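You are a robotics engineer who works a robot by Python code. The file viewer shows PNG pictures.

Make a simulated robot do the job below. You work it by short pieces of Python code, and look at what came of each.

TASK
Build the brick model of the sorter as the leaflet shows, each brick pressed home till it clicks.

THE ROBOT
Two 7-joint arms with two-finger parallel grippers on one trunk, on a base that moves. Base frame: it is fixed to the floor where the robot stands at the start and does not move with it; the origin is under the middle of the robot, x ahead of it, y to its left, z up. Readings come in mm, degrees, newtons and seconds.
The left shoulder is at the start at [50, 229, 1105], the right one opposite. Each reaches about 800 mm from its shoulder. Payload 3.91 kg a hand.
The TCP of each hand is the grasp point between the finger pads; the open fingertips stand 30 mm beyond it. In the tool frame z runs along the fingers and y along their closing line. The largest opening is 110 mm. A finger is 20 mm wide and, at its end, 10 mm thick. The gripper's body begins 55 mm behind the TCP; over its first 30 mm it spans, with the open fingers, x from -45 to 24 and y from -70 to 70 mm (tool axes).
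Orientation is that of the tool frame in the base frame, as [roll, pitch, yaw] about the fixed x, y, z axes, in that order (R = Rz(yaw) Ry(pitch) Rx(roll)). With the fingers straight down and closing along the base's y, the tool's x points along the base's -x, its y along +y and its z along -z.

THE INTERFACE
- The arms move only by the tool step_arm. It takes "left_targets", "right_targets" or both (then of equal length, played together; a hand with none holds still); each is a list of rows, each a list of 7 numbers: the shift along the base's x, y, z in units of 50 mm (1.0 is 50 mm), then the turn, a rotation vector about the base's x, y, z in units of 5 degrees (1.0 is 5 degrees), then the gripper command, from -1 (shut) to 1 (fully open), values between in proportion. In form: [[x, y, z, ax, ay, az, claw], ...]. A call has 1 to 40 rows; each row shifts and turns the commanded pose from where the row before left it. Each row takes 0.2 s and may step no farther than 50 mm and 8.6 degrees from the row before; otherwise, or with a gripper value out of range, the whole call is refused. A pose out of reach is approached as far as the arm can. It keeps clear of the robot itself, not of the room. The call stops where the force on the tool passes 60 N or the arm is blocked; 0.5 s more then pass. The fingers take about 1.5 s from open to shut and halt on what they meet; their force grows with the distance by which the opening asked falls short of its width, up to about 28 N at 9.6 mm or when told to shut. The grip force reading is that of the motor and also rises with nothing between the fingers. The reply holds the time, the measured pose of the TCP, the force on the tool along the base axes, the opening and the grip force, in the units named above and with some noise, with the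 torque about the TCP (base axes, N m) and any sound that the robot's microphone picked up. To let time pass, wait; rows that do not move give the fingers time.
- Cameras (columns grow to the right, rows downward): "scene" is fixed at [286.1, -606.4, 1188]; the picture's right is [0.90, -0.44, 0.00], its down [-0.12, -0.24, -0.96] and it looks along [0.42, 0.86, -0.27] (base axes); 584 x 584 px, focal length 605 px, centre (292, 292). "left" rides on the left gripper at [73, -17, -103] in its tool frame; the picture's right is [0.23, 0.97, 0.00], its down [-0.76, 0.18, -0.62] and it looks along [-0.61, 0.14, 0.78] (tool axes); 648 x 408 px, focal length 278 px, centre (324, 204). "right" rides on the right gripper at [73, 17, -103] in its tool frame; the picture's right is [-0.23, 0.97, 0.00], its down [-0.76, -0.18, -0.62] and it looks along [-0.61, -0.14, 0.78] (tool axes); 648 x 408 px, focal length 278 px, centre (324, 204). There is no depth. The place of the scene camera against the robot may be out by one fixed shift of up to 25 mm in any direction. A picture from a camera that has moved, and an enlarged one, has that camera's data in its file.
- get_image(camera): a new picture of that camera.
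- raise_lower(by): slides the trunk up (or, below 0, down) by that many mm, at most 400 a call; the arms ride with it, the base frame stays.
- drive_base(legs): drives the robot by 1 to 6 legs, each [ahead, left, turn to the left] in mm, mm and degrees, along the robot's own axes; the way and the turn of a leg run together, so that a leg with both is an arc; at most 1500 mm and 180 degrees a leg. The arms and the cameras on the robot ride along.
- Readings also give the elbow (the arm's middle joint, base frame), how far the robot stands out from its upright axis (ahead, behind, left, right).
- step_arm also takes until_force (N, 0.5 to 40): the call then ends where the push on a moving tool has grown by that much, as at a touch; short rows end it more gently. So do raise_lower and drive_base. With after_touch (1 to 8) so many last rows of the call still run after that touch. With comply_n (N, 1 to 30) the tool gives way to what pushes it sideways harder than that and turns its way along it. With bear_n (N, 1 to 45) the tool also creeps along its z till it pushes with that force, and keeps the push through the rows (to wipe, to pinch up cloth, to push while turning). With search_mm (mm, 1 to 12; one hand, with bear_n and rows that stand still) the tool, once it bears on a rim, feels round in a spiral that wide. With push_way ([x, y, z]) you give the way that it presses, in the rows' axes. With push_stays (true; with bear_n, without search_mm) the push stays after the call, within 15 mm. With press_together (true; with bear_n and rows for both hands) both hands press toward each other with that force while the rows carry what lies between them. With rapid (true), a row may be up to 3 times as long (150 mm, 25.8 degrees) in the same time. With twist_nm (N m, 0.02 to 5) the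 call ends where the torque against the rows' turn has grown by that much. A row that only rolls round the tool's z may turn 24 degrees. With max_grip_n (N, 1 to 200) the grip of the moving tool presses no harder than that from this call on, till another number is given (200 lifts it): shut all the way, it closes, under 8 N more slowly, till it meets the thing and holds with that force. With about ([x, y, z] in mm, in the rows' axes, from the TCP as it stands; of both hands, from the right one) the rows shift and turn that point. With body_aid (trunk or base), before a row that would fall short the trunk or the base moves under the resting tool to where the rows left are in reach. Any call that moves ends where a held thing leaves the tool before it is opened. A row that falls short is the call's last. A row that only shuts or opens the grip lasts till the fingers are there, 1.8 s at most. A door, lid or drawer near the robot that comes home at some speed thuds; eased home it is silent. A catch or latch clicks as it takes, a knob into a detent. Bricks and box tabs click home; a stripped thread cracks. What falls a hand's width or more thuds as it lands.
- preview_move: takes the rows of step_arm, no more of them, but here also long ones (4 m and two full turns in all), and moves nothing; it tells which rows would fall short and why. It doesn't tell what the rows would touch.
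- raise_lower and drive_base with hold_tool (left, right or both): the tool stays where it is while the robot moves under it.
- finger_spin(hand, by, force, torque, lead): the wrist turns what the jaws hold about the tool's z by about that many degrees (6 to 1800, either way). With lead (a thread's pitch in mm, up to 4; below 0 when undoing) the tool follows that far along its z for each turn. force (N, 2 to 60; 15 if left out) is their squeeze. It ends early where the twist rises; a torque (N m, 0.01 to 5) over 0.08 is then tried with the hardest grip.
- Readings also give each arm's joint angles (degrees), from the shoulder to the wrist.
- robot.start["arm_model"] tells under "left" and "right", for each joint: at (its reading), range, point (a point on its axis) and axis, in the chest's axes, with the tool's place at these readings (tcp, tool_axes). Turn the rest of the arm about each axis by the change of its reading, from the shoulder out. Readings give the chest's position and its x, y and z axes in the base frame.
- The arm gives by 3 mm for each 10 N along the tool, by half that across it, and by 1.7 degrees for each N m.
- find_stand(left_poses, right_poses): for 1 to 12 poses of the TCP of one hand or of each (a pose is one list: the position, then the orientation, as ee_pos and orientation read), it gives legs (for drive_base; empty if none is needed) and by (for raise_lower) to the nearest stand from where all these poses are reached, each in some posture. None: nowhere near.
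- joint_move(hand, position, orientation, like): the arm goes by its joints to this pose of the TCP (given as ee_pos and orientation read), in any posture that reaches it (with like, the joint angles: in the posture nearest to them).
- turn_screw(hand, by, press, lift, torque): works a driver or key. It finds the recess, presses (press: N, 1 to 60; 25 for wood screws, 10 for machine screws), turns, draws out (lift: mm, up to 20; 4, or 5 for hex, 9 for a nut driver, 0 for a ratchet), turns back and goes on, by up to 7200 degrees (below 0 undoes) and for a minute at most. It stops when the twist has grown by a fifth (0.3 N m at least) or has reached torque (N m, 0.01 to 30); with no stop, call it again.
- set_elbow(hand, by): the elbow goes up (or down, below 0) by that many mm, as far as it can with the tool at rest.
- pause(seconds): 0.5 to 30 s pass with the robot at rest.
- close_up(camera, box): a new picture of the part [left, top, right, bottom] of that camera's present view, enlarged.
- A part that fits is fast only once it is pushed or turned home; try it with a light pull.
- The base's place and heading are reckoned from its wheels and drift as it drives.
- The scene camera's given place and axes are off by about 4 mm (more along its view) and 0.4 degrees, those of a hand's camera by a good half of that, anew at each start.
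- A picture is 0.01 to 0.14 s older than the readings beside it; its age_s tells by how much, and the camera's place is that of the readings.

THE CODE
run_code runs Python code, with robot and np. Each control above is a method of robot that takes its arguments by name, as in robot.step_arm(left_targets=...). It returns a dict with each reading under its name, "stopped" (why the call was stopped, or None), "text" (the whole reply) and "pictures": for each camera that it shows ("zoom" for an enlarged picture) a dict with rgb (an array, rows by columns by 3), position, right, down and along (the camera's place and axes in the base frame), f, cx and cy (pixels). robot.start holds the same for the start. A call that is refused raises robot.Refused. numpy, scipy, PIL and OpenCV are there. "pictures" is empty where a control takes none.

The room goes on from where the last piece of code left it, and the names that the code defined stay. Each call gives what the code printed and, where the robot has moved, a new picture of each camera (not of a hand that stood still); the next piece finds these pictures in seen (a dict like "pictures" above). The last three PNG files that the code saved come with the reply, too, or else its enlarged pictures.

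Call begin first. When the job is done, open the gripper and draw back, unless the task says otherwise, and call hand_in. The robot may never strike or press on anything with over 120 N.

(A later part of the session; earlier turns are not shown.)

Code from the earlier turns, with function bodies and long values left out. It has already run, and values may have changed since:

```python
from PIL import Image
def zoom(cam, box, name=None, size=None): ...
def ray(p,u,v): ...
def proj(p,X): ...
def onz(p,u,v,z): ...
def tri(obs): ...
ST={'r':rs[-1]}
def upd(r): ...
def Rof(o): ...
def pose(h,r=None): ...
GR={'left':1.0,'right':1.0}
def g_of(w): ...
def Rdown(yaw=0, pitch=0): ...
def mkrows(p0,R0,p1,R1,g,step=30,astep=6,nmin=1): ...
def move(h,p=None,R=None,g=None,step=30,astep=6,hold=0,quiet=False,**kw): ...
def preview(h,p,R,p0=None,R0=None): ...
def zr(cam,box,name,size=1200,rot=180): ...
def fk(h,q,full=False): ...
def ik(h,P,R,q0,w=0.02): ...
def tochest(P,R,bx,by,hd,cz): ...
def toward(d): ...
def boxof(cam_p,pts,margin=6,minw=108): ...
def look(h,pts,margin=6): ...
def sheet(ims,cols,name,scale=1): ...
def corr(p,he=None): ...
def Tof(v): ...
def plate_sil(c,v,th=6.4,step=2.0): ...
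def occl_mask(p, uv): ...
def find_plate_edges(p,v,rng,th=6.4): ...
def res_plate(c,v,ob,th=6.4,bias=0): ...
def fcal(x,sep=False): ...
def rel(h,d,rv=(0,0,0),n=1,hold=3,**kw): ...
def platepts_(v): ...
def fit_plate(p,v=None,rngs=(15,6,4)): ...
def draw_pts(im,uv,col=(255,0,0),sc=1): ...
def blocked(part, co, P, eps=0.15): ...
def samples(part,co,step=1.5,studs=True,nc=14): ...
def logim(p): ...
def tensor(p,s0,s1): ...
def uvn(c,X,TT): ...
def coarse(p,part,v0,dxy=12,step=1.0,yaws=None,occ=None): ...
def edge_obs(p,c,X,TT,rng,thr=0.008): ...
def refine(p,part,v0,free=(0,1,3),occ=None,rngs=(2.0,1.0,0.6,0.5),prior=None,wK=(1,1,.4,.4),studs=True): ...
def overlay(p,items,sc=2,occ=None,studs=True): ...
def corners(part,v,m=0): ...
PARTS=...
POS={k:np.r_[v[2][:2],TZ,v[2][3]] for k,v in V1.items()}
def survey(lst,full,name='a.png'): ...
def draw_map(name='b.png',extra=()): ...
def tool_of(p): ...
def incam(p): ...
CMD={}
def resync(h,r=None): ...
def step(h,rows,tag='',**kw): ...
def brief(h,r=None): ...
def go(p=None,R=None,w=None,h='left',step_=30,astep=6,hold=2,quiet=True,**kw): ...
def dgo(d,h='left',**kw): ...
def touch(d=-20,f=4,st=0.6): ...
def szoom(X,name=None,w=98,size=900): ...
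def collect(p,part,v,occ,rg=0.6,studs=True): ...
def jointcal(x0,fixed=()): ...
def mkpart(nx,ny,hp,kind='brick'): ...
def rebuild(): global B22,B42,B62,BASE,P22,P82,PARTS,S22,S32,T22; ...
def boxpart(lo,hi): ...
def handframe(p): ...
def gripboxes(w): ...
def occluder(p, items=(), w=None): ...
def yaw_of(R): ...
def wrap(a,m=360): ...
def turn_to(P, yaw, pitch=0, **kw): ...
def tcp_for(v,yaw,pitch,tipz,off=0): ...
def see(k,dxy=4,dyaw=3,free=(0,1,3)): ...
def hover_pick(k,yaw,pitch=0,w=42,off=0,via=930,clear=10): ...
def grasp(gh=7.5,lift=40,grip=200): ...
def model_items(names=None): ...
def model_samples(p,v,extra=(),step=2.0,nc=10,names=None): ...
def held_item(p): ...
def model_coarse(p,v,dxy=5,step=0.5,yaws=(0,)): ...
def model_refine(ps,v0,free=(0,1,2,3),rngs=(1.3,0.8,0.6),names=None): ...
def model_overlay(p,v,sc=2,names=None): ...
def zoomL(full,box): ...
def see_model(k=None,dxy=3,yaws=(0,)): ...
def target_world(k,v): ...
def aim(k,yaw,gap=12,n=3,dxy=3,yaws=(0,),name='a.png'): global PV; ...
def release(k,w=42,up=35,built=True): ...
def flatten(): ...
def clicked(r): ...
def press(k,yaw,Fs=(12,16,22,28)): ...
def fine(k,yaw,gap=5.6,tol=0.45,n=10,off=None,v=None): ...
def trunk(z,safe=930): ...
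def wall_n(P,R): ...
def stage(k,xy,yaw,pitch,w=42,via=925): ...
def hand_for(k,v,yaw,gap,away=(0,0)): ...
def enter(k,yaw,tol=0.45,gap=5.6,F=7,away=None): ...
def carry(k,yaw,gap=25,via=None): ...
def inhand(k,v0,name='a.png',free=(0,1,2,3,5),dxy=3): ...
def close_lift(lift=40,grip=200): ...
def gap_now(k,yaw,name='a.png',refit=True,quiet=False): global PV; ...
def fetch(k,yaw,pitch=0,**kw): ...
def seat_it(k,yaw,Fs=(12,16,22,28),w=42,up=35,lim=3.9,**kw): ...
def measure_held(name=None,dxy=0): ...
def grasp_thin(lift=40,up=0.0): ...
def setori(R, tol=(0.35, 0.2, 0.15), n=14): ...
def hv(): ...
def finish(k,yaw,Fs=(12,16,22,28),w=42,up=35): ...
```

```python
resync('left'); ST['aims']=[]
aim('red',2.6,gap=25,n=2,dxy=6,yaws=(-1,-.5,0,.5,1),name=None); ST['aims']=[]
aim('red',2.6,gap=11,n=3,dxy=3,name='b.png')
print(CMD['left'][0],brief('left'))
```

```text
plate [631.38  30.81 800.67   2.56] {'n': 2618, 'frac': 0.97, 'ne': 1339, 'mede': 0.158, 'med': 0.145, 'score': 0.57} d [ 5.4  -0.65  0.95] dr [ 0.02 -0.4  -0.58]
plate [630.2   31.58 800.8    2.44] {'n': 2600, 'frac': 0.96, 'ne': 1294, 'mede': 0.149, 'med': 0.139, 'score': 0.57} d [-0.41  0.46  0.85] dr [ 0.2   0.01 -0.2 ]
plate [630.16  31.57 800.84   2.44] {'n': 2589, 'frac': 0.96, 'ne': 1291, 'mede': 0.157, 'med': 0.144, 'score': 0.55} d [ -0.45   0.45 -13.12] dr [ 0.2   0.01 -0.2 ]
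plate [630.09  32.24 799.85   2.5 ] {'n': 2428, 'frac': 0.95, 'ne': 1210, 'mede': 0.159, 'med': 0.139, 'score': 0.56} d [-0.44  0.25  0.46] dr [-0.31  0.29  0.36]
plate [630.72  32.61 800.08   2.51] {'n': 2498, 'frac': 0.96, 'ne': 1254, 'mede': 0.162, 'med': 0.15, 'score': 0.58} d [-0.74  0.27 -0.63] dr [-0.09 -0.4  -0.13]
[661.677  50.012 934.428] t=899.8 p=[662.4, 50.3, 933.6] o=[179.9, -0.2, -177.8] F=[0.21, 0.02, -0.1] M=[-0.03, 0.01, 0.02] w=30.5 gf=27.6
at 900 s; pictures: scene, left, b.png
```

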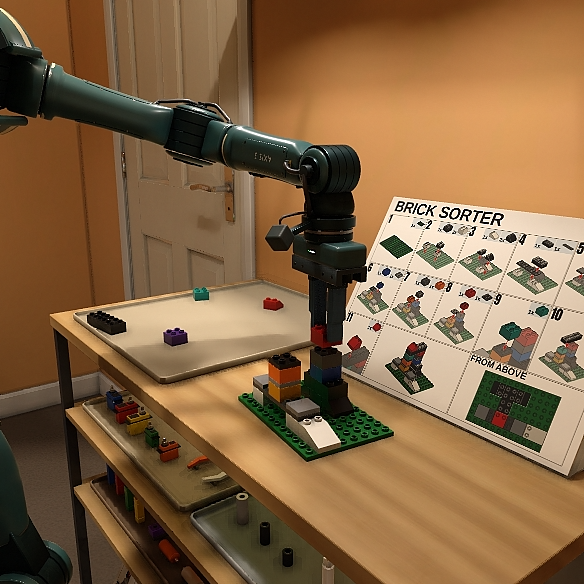

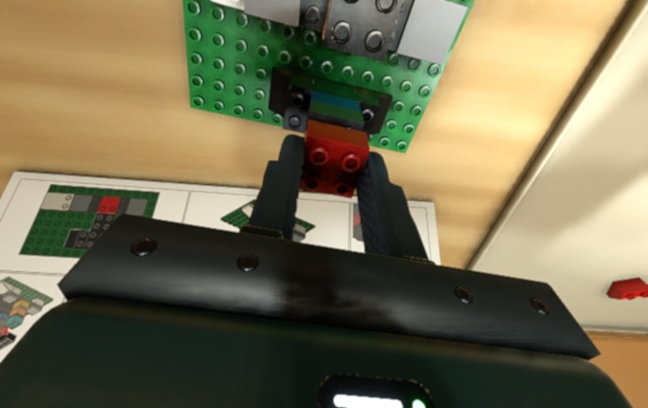

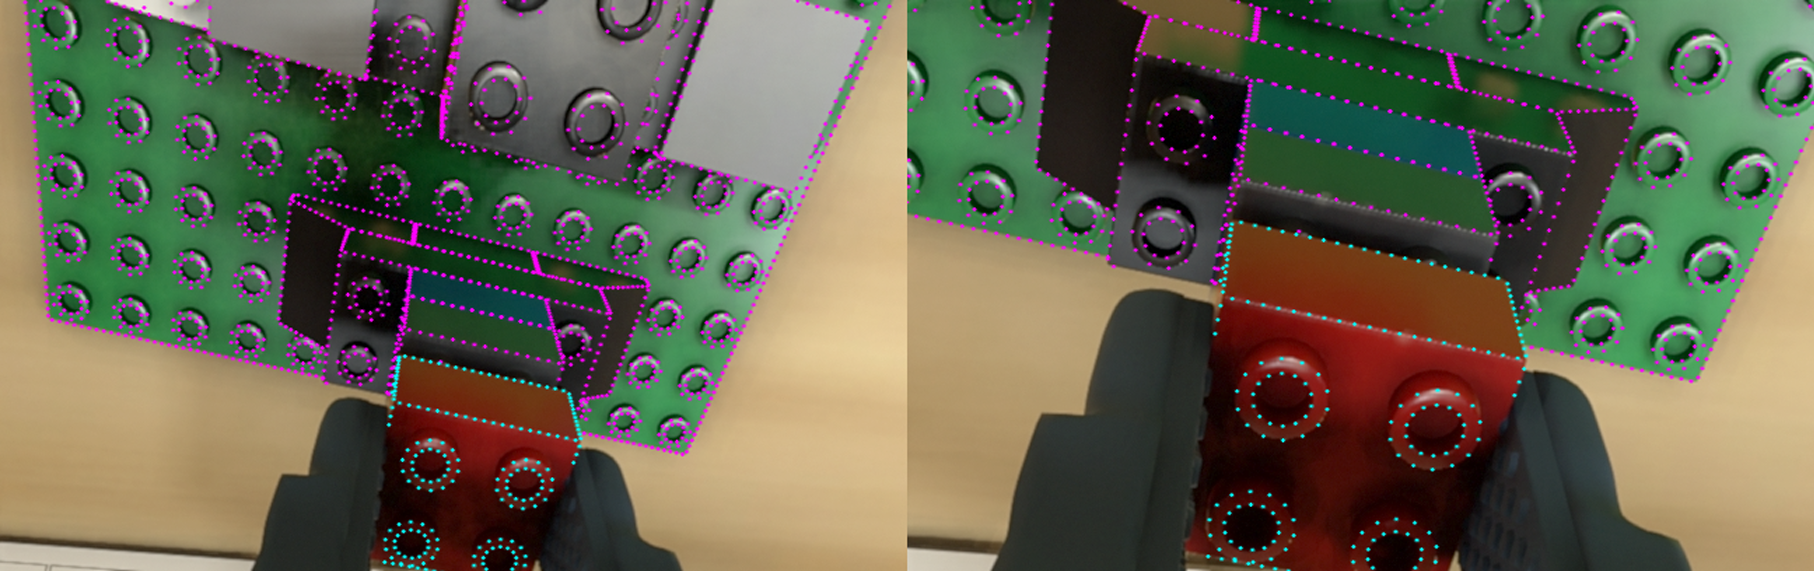

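```python
seat_it('red',2.6,tol=0.4)
```

```text
in hand [ -0.28  -0.34 -38.88  90.24   0.     0.2 ] free pitch -0.13 0.083 0.99
   off seat [ 0.6  -0.09  6.54] dr [0.1  0.47 0.13] plate [629.46  31.89 800.88   2.53] 0.163 0.55
   off seat [0.47 0.11 5.43] dr [0.   0.44 0.12] plate [630.39  32.13 800.69   2.53] 0.149 0.57
   off seat [-0.96 -0.28  5.43] dr [0.02 0.43 0.13] plate [630.82  32.13 800.31   2.53] 0.152 0.58
   off seat [ 0.37 -0.25  5.38] dr [0.12 0.48 0.15] plate [629.66  32.05 799.73   2.42] 0.147 0.55
entered t=905.6 p=[662.6, 48.9, 925.0] o=[179.9, -0.2, -177.8] F=[-0.61, 1.22, 5.81] M=[0.04, 0.01, 0.01] w=30.5 gf=27.4
   in hand [ -0.13  -0.25 -39.2   90.15   0.     0.2 ] free pitch -0.02 0.068 1.0
   off seat [-0.11  0.11  3.09] dr [0.12 0.34 0.32] plate [630.83  31.15 799.69   2.33] 0.162 0.58
  >>  ['heard: click']
press 12 t=907.4 p=[662.6, 48.7, 922.0] o=[-180.0, -0.1, -177.7] F=[-1.3, 1.85, 9.48] M=[0.08, 0.04, 0.01] w=30.5 gf=28.6
   in hand [ -0.18  -0.27 -39.12  90.32   0.     0.2 ] free pitch 0.05 0.073 1.0
   off seat [ 0.09 -0.07 -0.04] dr [0.12 0.36 0.34] plate [630.38  32.23 799.9    2.43] 0.168 0.58
eased t=909.2 p=[662.6, 48.7, 922.1] o=[-180.0, -0.1, -177.8] F=[-0.38, 0.34, 3.1] M=[0.01, -0.04, 0.0] w=30.5 gf=28.6
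opened t=910.4 p=[662.3, 49.0, 920.7] o=[179.9, -0.1, -177.8] F=[-0.18, -0.19, 0.52] M=[0.01, 0.0, -0.01] w=42.7 gf=0.0
raised t=911.6 p=[661.2, 50.4, 941.5] o=[-180.0, -0.1, -177.8] F=[0.7, 0.0, -0.2] M=[0.0, 0.0, -0.02] w=42.7 gf=0.1
placed red [630.31  31.85 800.2    2.31] {'n': 3018, 'frac': 0.95, 'ne': 1582, 'mede': 0.146, 'med': 0.139, 'score': 0.6}
at 913 s; pictures: scene, left, a.png, b.png
```

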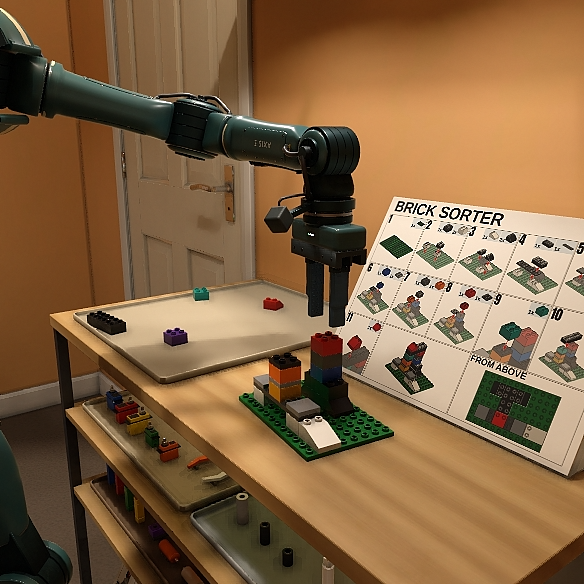

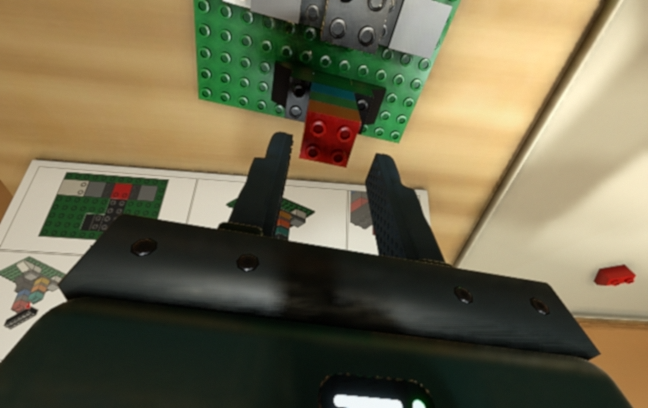

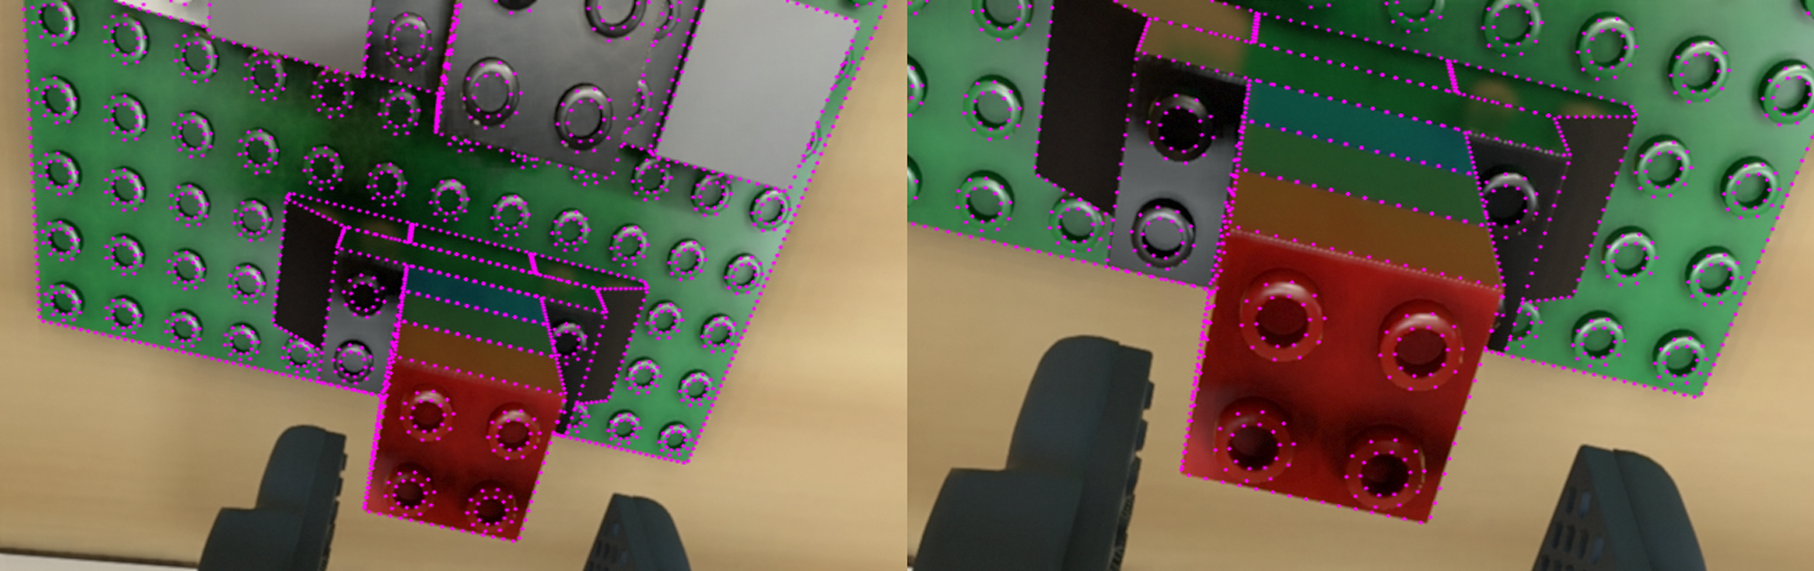

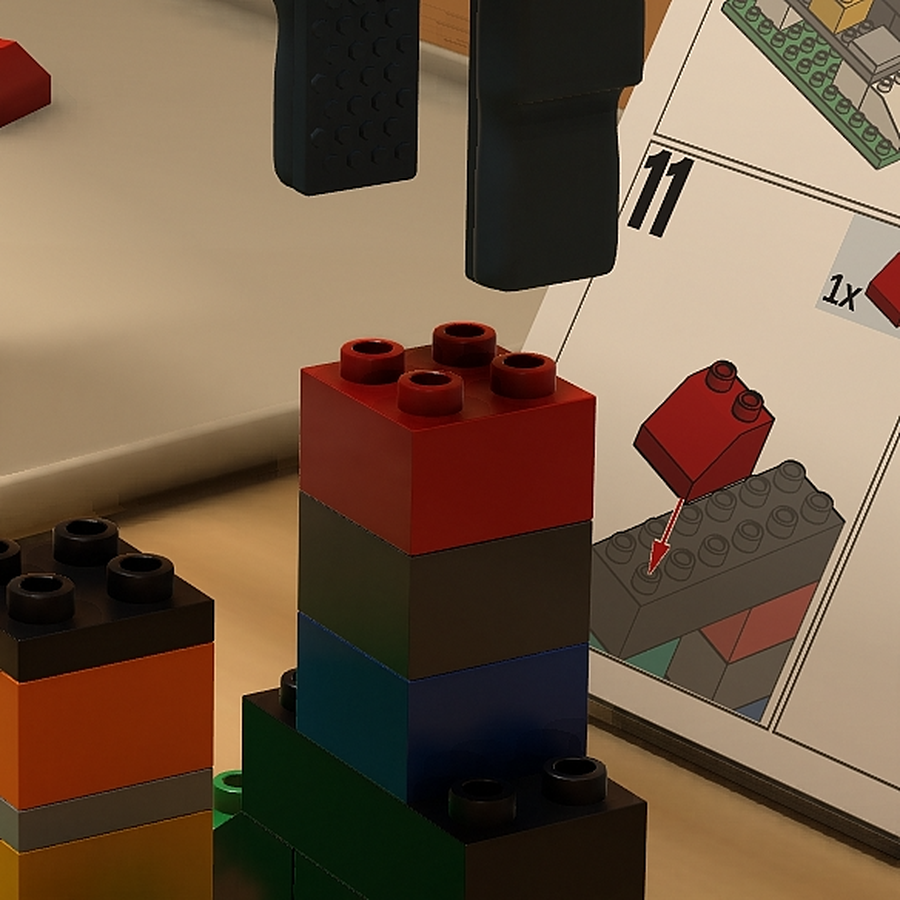

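```python
def go(p=None,R=None,w=None,h='left',step_=30,astep=6,hold=2,quiet=True,**kw):
    p0,R0=CMD[h]
    if p is None: p=p0
    if R is None: R=R0
    if w is not None: GR[h]=g_of(w)
    rows=mkrows(p0,R0,p,R,GR[h],step_,astep)+[[0]*6+[GR[h]]]*hold
    while rows:
        r=step(h,rows[:40],**kw); rows=rows[40:]
        if r['stopped']: break
    if not quiet or r['stopped']: print(brief(h))
    if r['stopped'] and 'until_force' not in kw: raise RuntimeError('stopped: '+str(r['stopped']))
    if not r['stopped'] and np.linalg.norm(pose(h)[0]-p)>7: raise RuntimeError('fell short '+brief(h))
    return r
fetch('teal',80.5)
```

```text
teal seen [685.54 648.02 804.    80.95] {'n': 268, 'frac': 1.0, 'med': 0.137, 'score': 0.65} d [-3.18 -4.97  0.18] dyaw 0.25
teal seen [683.59 647.6  804.    80.72] {'n': 268, 'frac': 1.0, 'med': 0.06, 'score': 0.76} d [-0.42  0.26 -0.54] dyaw -0.42
t=920.8 p=[685.4, 647.1, 869.0] o=[-180.0, 0.1, -98.9] F=[-0.08, -0.51, 0.19] M=[0.02, 0.04, 0.02] w=42.7 gf=0.0 [46.9, 96.6, -94.8, 73.1, -66.8, 47.0, -96.0]
at 921 s; pictures: scene, left, a.png
```

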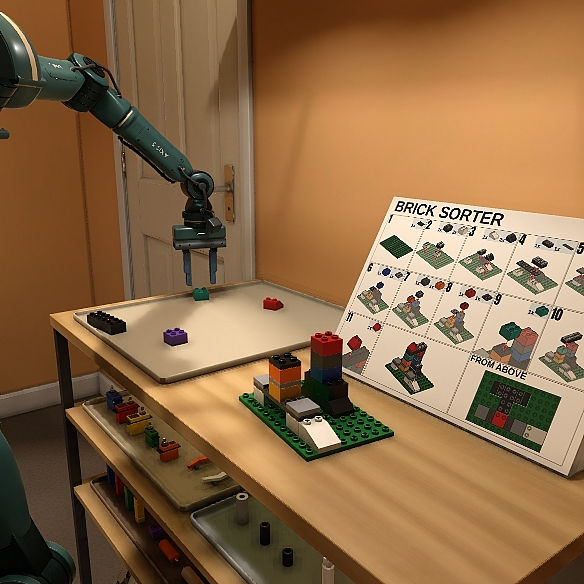

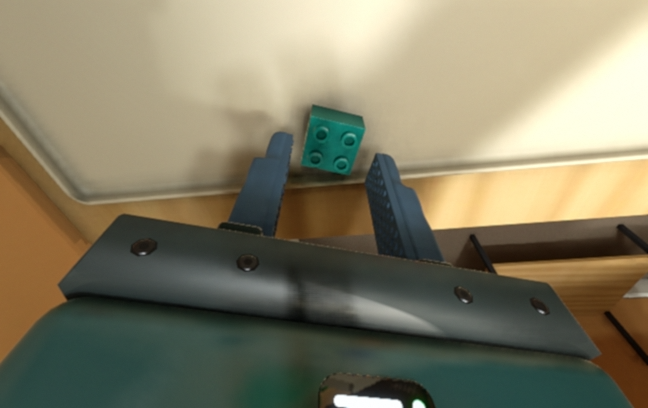

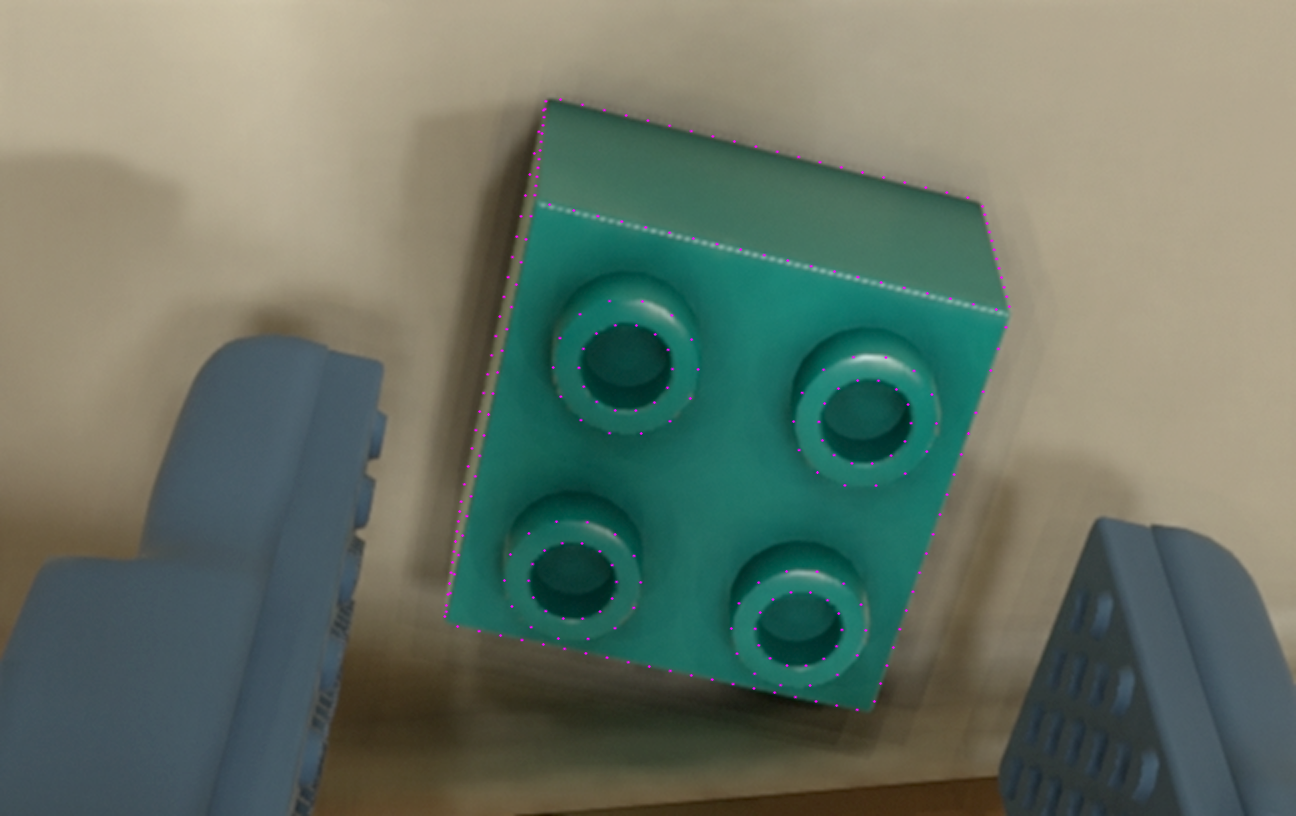

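```python
grasp(8.5)
turn_to([640,400,965],45)
carry('teal',2.6,gap=25)
aim('teal',2.6,gap=11,n=3,dxy=6,yaws=(-1,-.5,0,.5,1),name='b.png')
```

```text
closed t=924.2 p=[684.9, 648.6, 842.4] o=[179.9, -0.1, -99.4] F=[-0.01, 0.04, -0.04] M=[-0.03, 0.02, -0.01] w=30.5 gf=28.0
lifted t=926.2 p=[684.9, 646.1, 881.7] o=[179.9, -0.1, -99.4] F=[-0.04, -0.04, -0.13] M=[0.0, 0.01, -0.02] w=30.5 gf=28.4 expected [ -1.14   0.   -38.4    0.     0.    -0.1 ]
   in hand [  0.25  -0.24 -38.69   0.32   0.    -0.1 ] free pitch 0.66 0.057 1.0
carried t=933.1 p=[597.2, 47.0, 946.9] o=[-180.0, 0.2, -177.7] F=[0.02, -0.36, -0.49] M=[0.02, -0.02, 0.01] w=30.5 gf=28.3 [64.9, 30.5, -74.4, 87.3, -111.7, 91.2, -88.2]
plate [630.76  32.2  800.9    2.33] {'n': 3037, 'frac': 0.96, 'ne': 1875, 'mede': 0.102, 'med': 0.12, 'score': 0.64} d [  0.24   0.03 -13.86] dr [-0.01  0.3  -0.3 ]
plate [631.5   31.27 799.07   2.35] {'n': 2886, 'frac': 0.96, 'ne': 1841, 'mede': 0.095, 'med': 0.119, 'score': 0.63} d [-1.16 -0.24  0.09] dr [ 0.01 -0.2  -0.18]
plate [630.32  30.75 800.09   2.34] {'n': 2785, 'frac': 0.97, 'ne': 1768, 'mede': 0.094, 'med': 0.12, 'score': 0.65} d [ 0.16  0.18 -0.08] dr [ 0.01 -0.2  -0.18]
at 935 s; pictures: scene, left, a.png, b.png
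```

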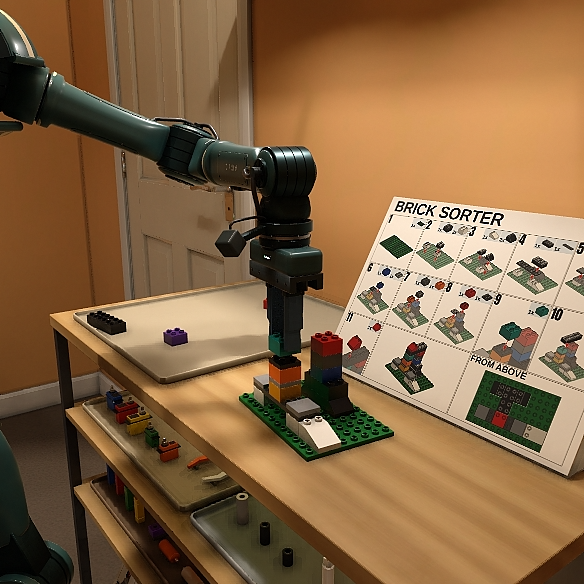

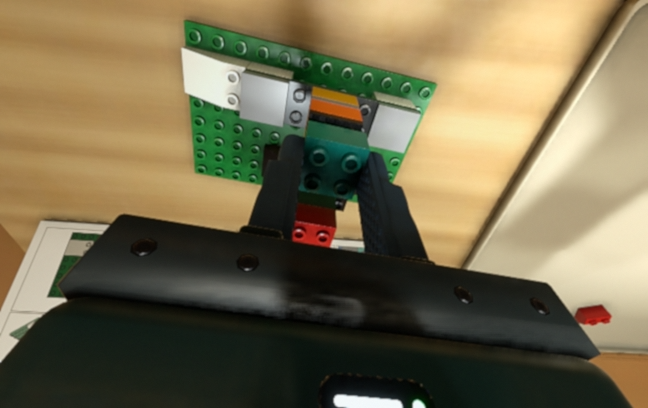

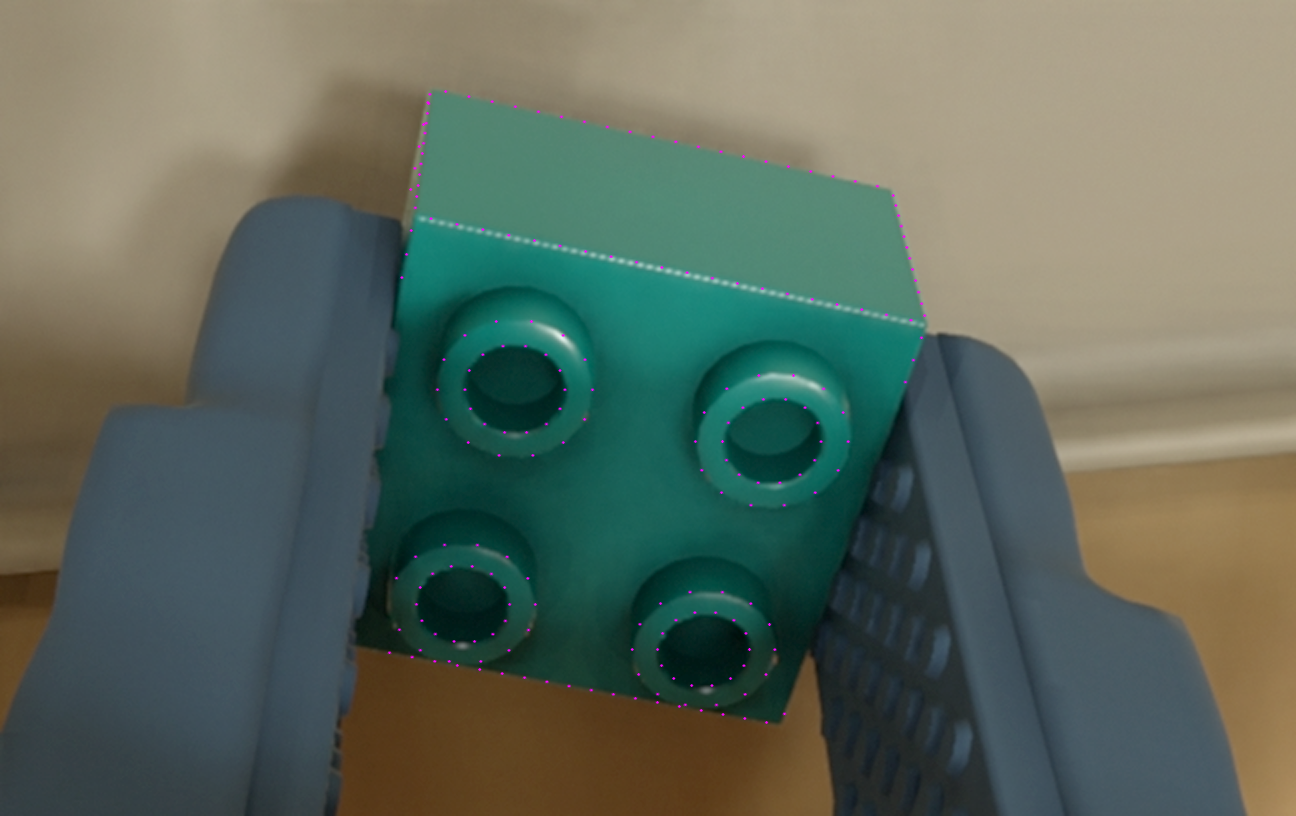

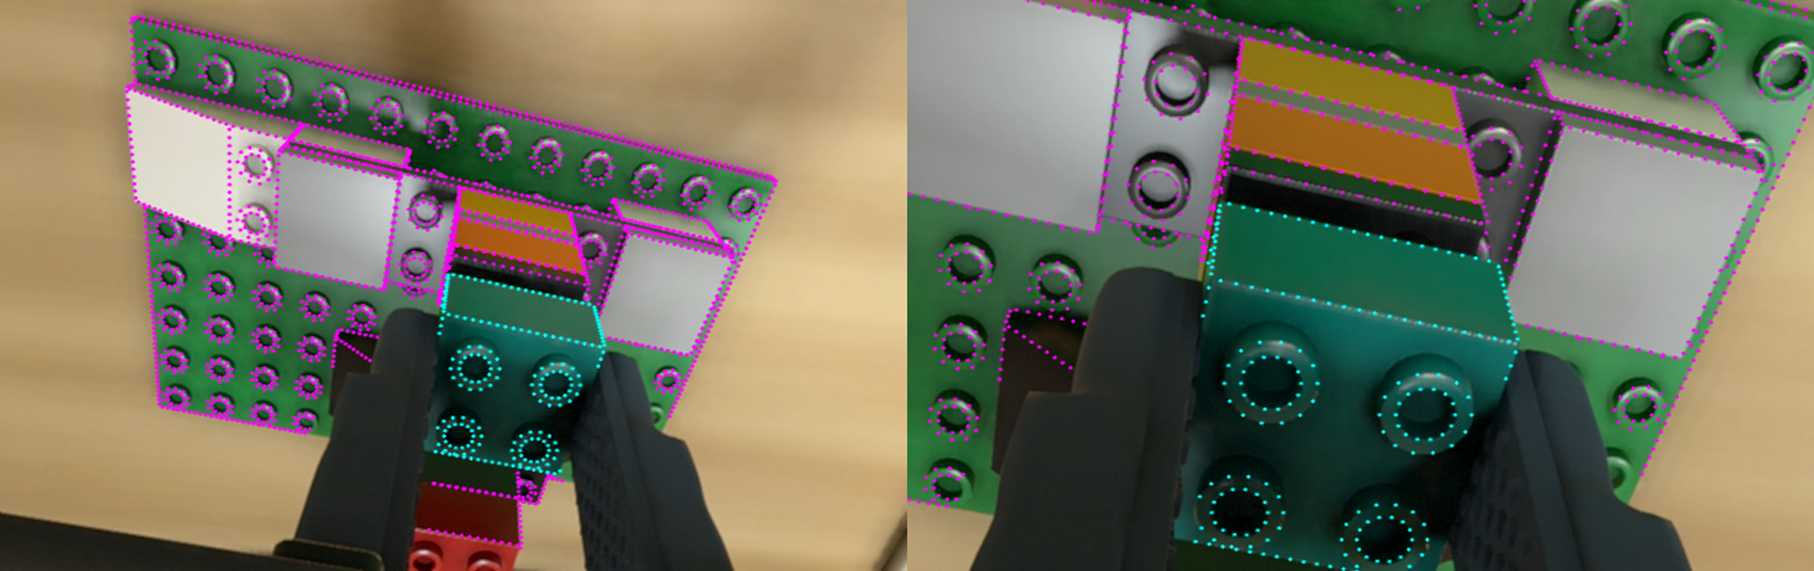

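```python
seat_it('teal',2.6,tol=0.4)
```

```text
in hand [ -0.21  -0.31 -37.9    0.29   0.    -0.1 ] free pitch -0.13 0.04 1.0
   off seat [-0.35 -0.64  5.15] dr [-0.01  0.1   0.06] plate [630.73  30.99 800.23   2.37] 0.104 0.65
   off seat [0.09 0.07 5.29] dr [0.08 0.2  0.07] plate [629.89  33.1  799.7    2.27] 0.114 0.65
entered t=938.8 p=[598.6, 47.4, 923.2] o=[-180.0, -0.2, -177.8] F=[-0.21, 1.31, 5.59] M=[0.07, 0.0, -0.01] w=30.5 gf=28.1
   in hand [ -0.24  -0.33 -37.84   0.31   0.    -0.1 ] free pitch -0.15 0.043 1.0
   off seat [ 0.15 -0.29  2.39] dr [0.05 0.07 0.16] plate [630.71  32.01 799.75   2.27] 0.112 0.64
  >>  ['heard: click']
press 12 t=940.6 p=[598.0, 47.0, 921.2] o=[180.0, -0.1, -177.9] F=[-0.1, 2.2, 9.66] M=[0.13, 0.01, 0.0] w=30.5 gf=27.9
   in hand [ -0.27  -0.34 -37.79   0.27   0.    -0.1 ] free pitch -0.12 0.04 1.0
   off seat [ 0.21 -0.26 -0.44] dr [ 0.08 -0.01  0.19] plate [631.04  32.22 800.19   2.17] 0.114 0.64
eased t=942.4 p=[597.5, 47.3, 921.3] o=[180.0, -0.2, -177.9] F=[-0.39, 0.52, 3.0] M=[0.01, -0.06, 0.02] w=30.5 gf=28.1
opened t=944.0 p=[597.5, 47.3, 921.4] o=[180.0, -0.2, -177.9] F=[-0.24, 0.06, 0.01] M=[0.0, -0.04, 0.03] w=42.4 gf=0.2
raised t=945.2 p=[598.0, 47.7, 941.9] o=[180.0, -0.1, -177.9] F=[-0.1, 0.3, 0.9] M=[0.01, -0.01, 0.0] w=42.4 gf=0.0
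placed teal [630.22  33.52 799.46   2.14] {'n': 3926, 'frac': 0.94, 'ne': 2580, 'mede': 0.159, 'med': 0.175, 'score': 0.6}
at 946 s; pictures: scene, left, a.png, b.png
```

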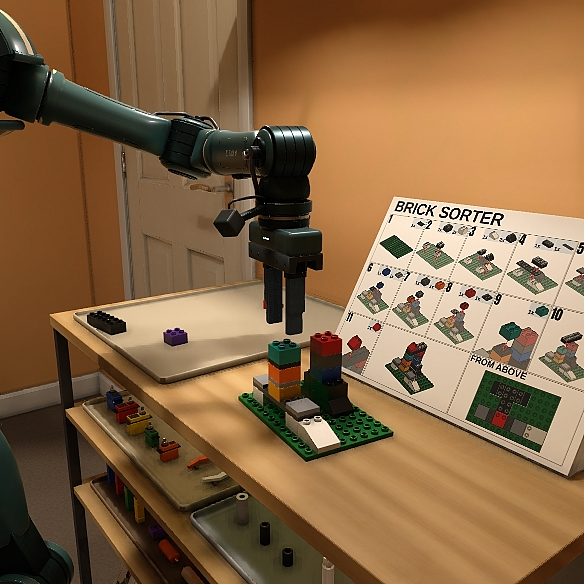

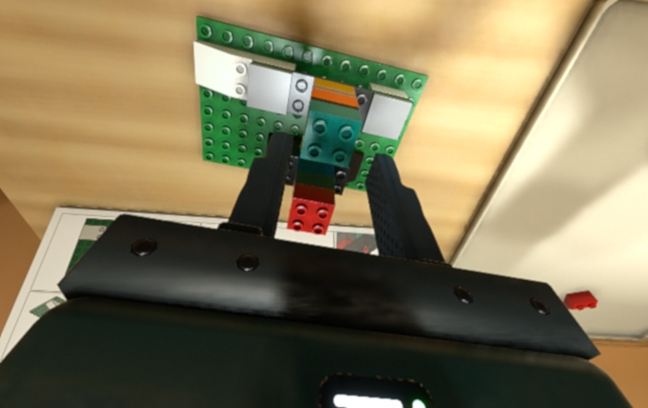

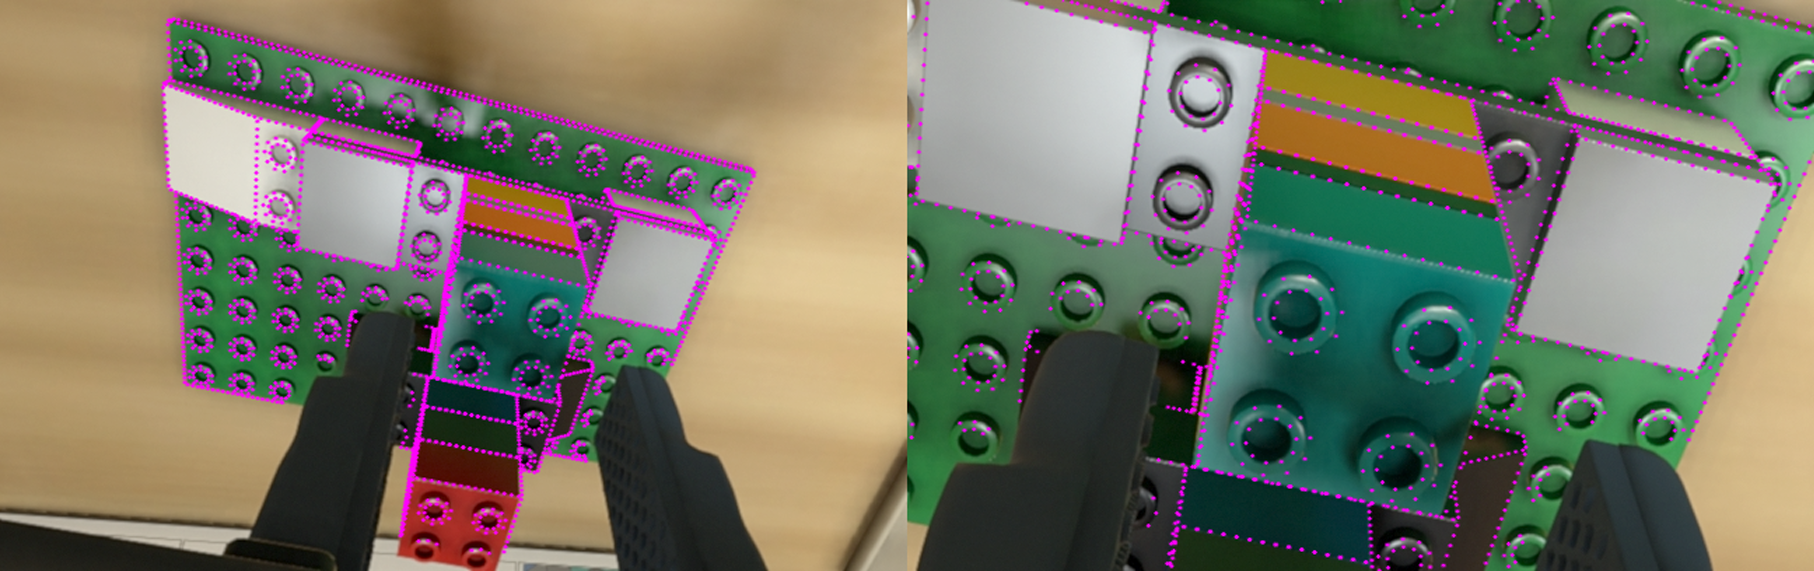

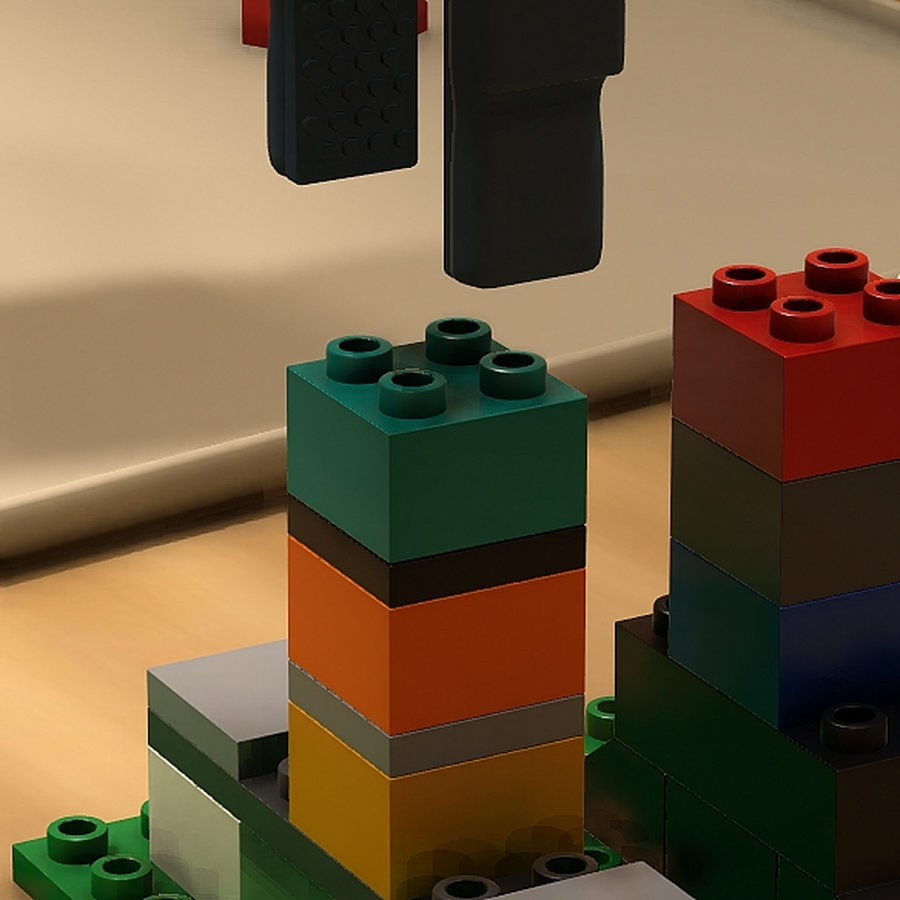

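```python
p0=CMD['left'][0]; go([p0[0],p0[1],975],hold=0); turn_to([600,300,975],50)
print(preview('left',tcp_for(POS['b26'],107.3,0,10),Rdown(107.3)))
turn_to([500,500,950],100)
hover_pick('b26',107.3,w=40)
szoom(POS['b26'][:3]+[0,0,15],'b.png')
```

```text
every row is in reach
b26 seen [454.58 529.48 804.   107.68] {'n': 606, 'frac': 0.98, 'med': 0.166, 'score': 0.76} d [ 2.37 -4.34  1.36] dyaw 0.15
b26 seen [455.33 529.66 804.   107.8 ] {'n': 587, 'frac': 0.95, 'med': 0.216, 'score': 0.69} d [-0.15 -0.77  1.83] dyaw 0.17
t=954.6 p=[455.6, 531.9, 866.0] o=[180.0, -0.3, -72.5] F=[-0.15, 0.11, -0.24] M=[0.02, 0.01, -0.02] w=40.5 gf=0.1 [46.9, 114.0, -114.1, 129.7, -129.7, 32.1, -2.7]
at 955 s; pictures: scene, left, a.png, b.png
```

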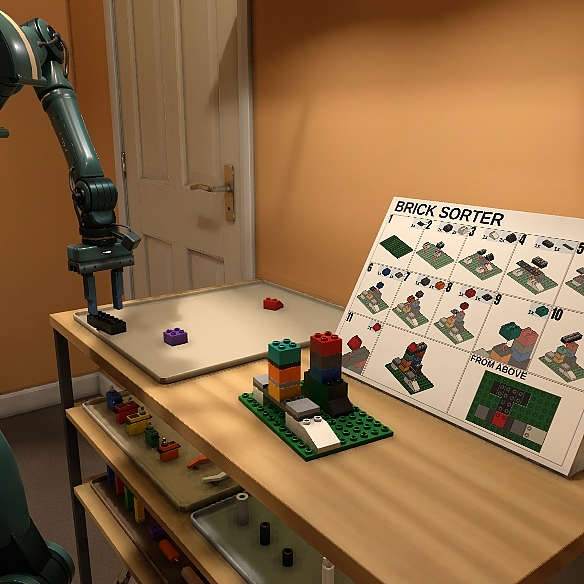

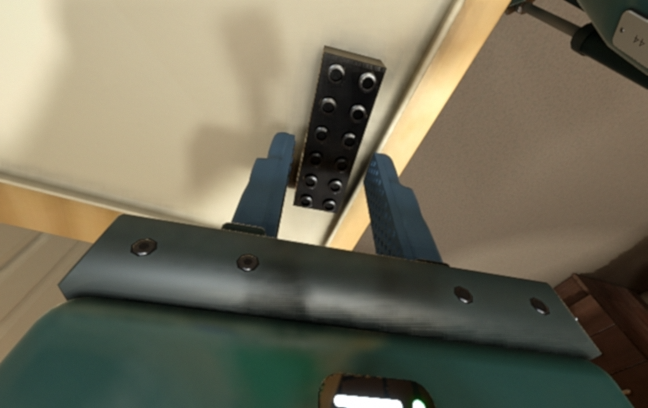

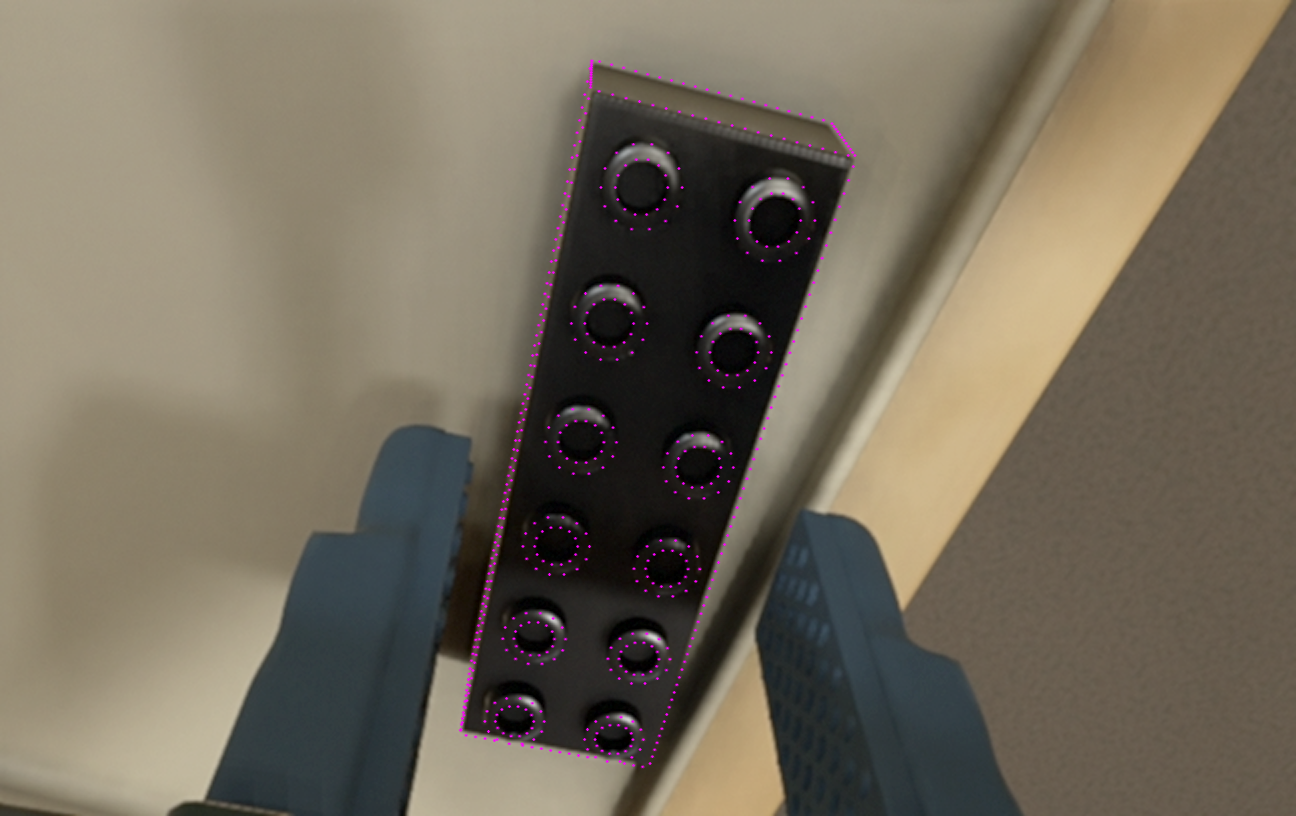

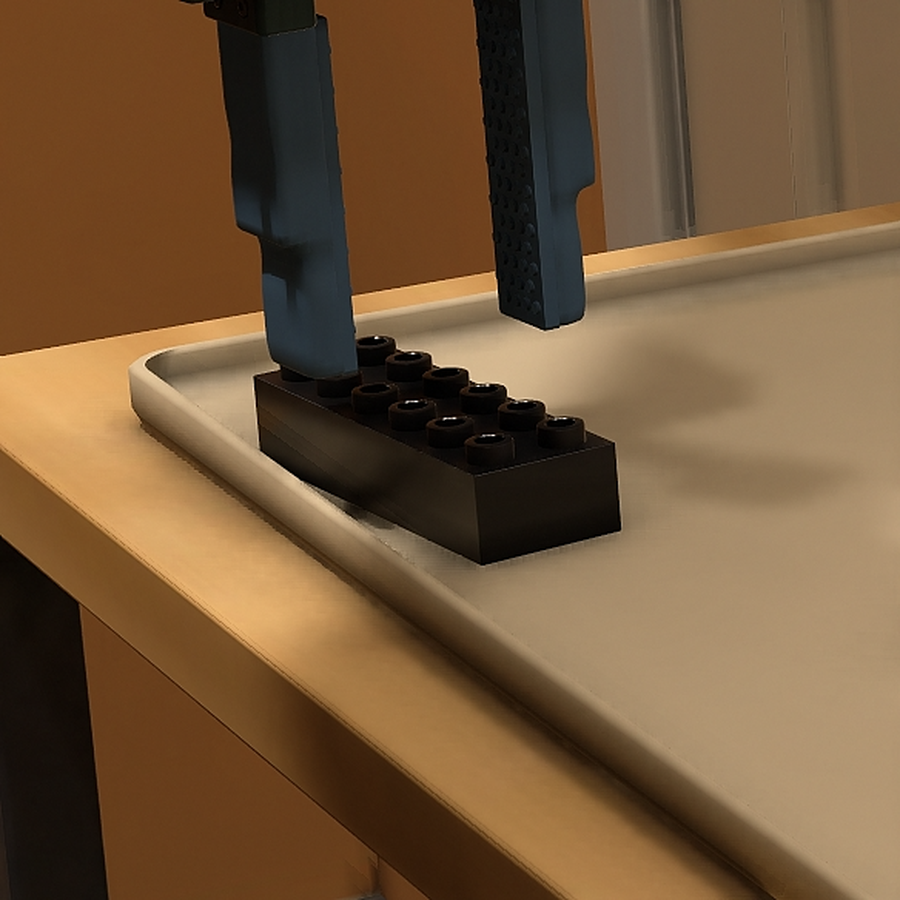

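```python
p,v,info,oc=see('b26',free=(0,1,2,3)); print(v.round(2),info)
tp,Rt=tool_of(p); print(tp, yaw_of(Rt))
R,t=Tof(v)
pts=[]
for z in (8,):
    for sx in np.linspace(-10,10,9):
        for y in (20.2,30.2): pts.append(t+R@[sx,y,z])
    for y in np.linspace(20.2,30.2,6):
        for sx in (-10,10): pts.append(t+R@[sx,y,z])
im=Image.fromarray(overlay(p,[(PARTS['b26'],v)],2,oc)); 
from PIL import ImageDraw
d=ImageDraw.Draw(im)
for X in pts:
    u=np.ravel(proj(p,X))[:2]*2; d.ellipse([u[0]-2,u[1]-2,u[0]+2,u[1]+2],fill=(0,255,0))
im.save('a.png')
```

```text
[455.06 530.15 802.41 107.81] {'n': 598, 'frac': 0.97, 'med': 0.152, 'score': 0.74}
[455.473 530.434 865.868] 107.6243862970963
at 955 s; pictures: a.png
```

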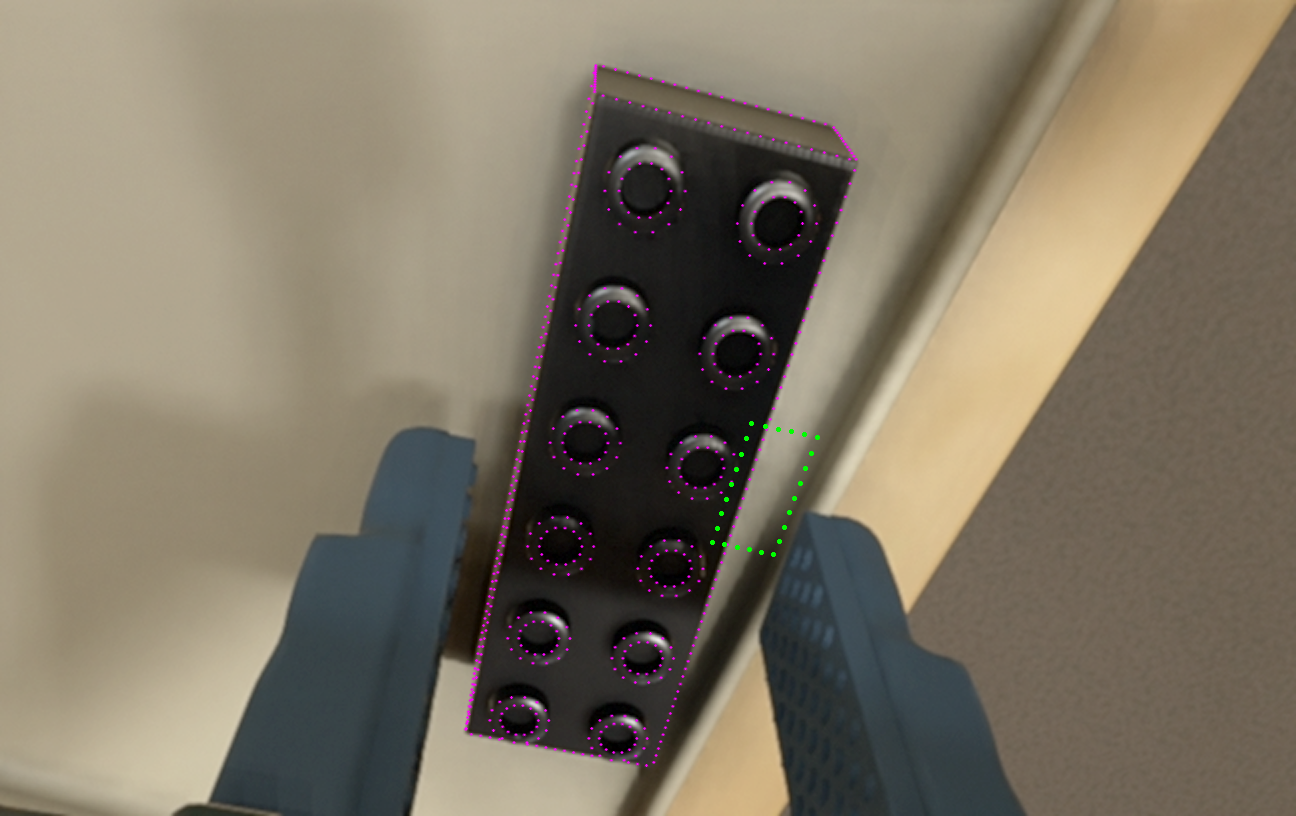

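```python
POS['b26'][:2]=v[:2]; POS['b26'][3]=v[3]
ST['pick']['d']=np.r_[(v[:2]-tp[:2]),0]
grasp(8.3)
```

```text
>>  ["stopped in row 8 (left hand): the force on the tool changed by as much as was asked; the commanded pose now lies on the row's line, as far along as the tool got"]
t=956.8 p=[455.7, 531.2, 844.4] o=[-180.0, 0.2, -72.2] F=[0.5, -0.1, 0.9] M=[0.01, 0.03, -0.01] w=40.5 gf=0.0 STOP:stopped in row 8 (left hand): the force on the tool changed by as much as was asked; the commanded pose now lies on the row's line, as far along as the tool got
Traceback (most recent call last):
  File "code118", line 3, in <module>
    grasp(8.3)
    ~~~~~^^^^^
  File "code49", line 17, in grasp
    if r['stopped']: raise RuntimeError('touch on the way down')
                     ^^^^^^^^^^^^^^^^^^^^^^^^^^^^^^^^^^^^^^^^^^^
RuntimeError: touch on the way down
at 957 s; pictures: scene, left
```

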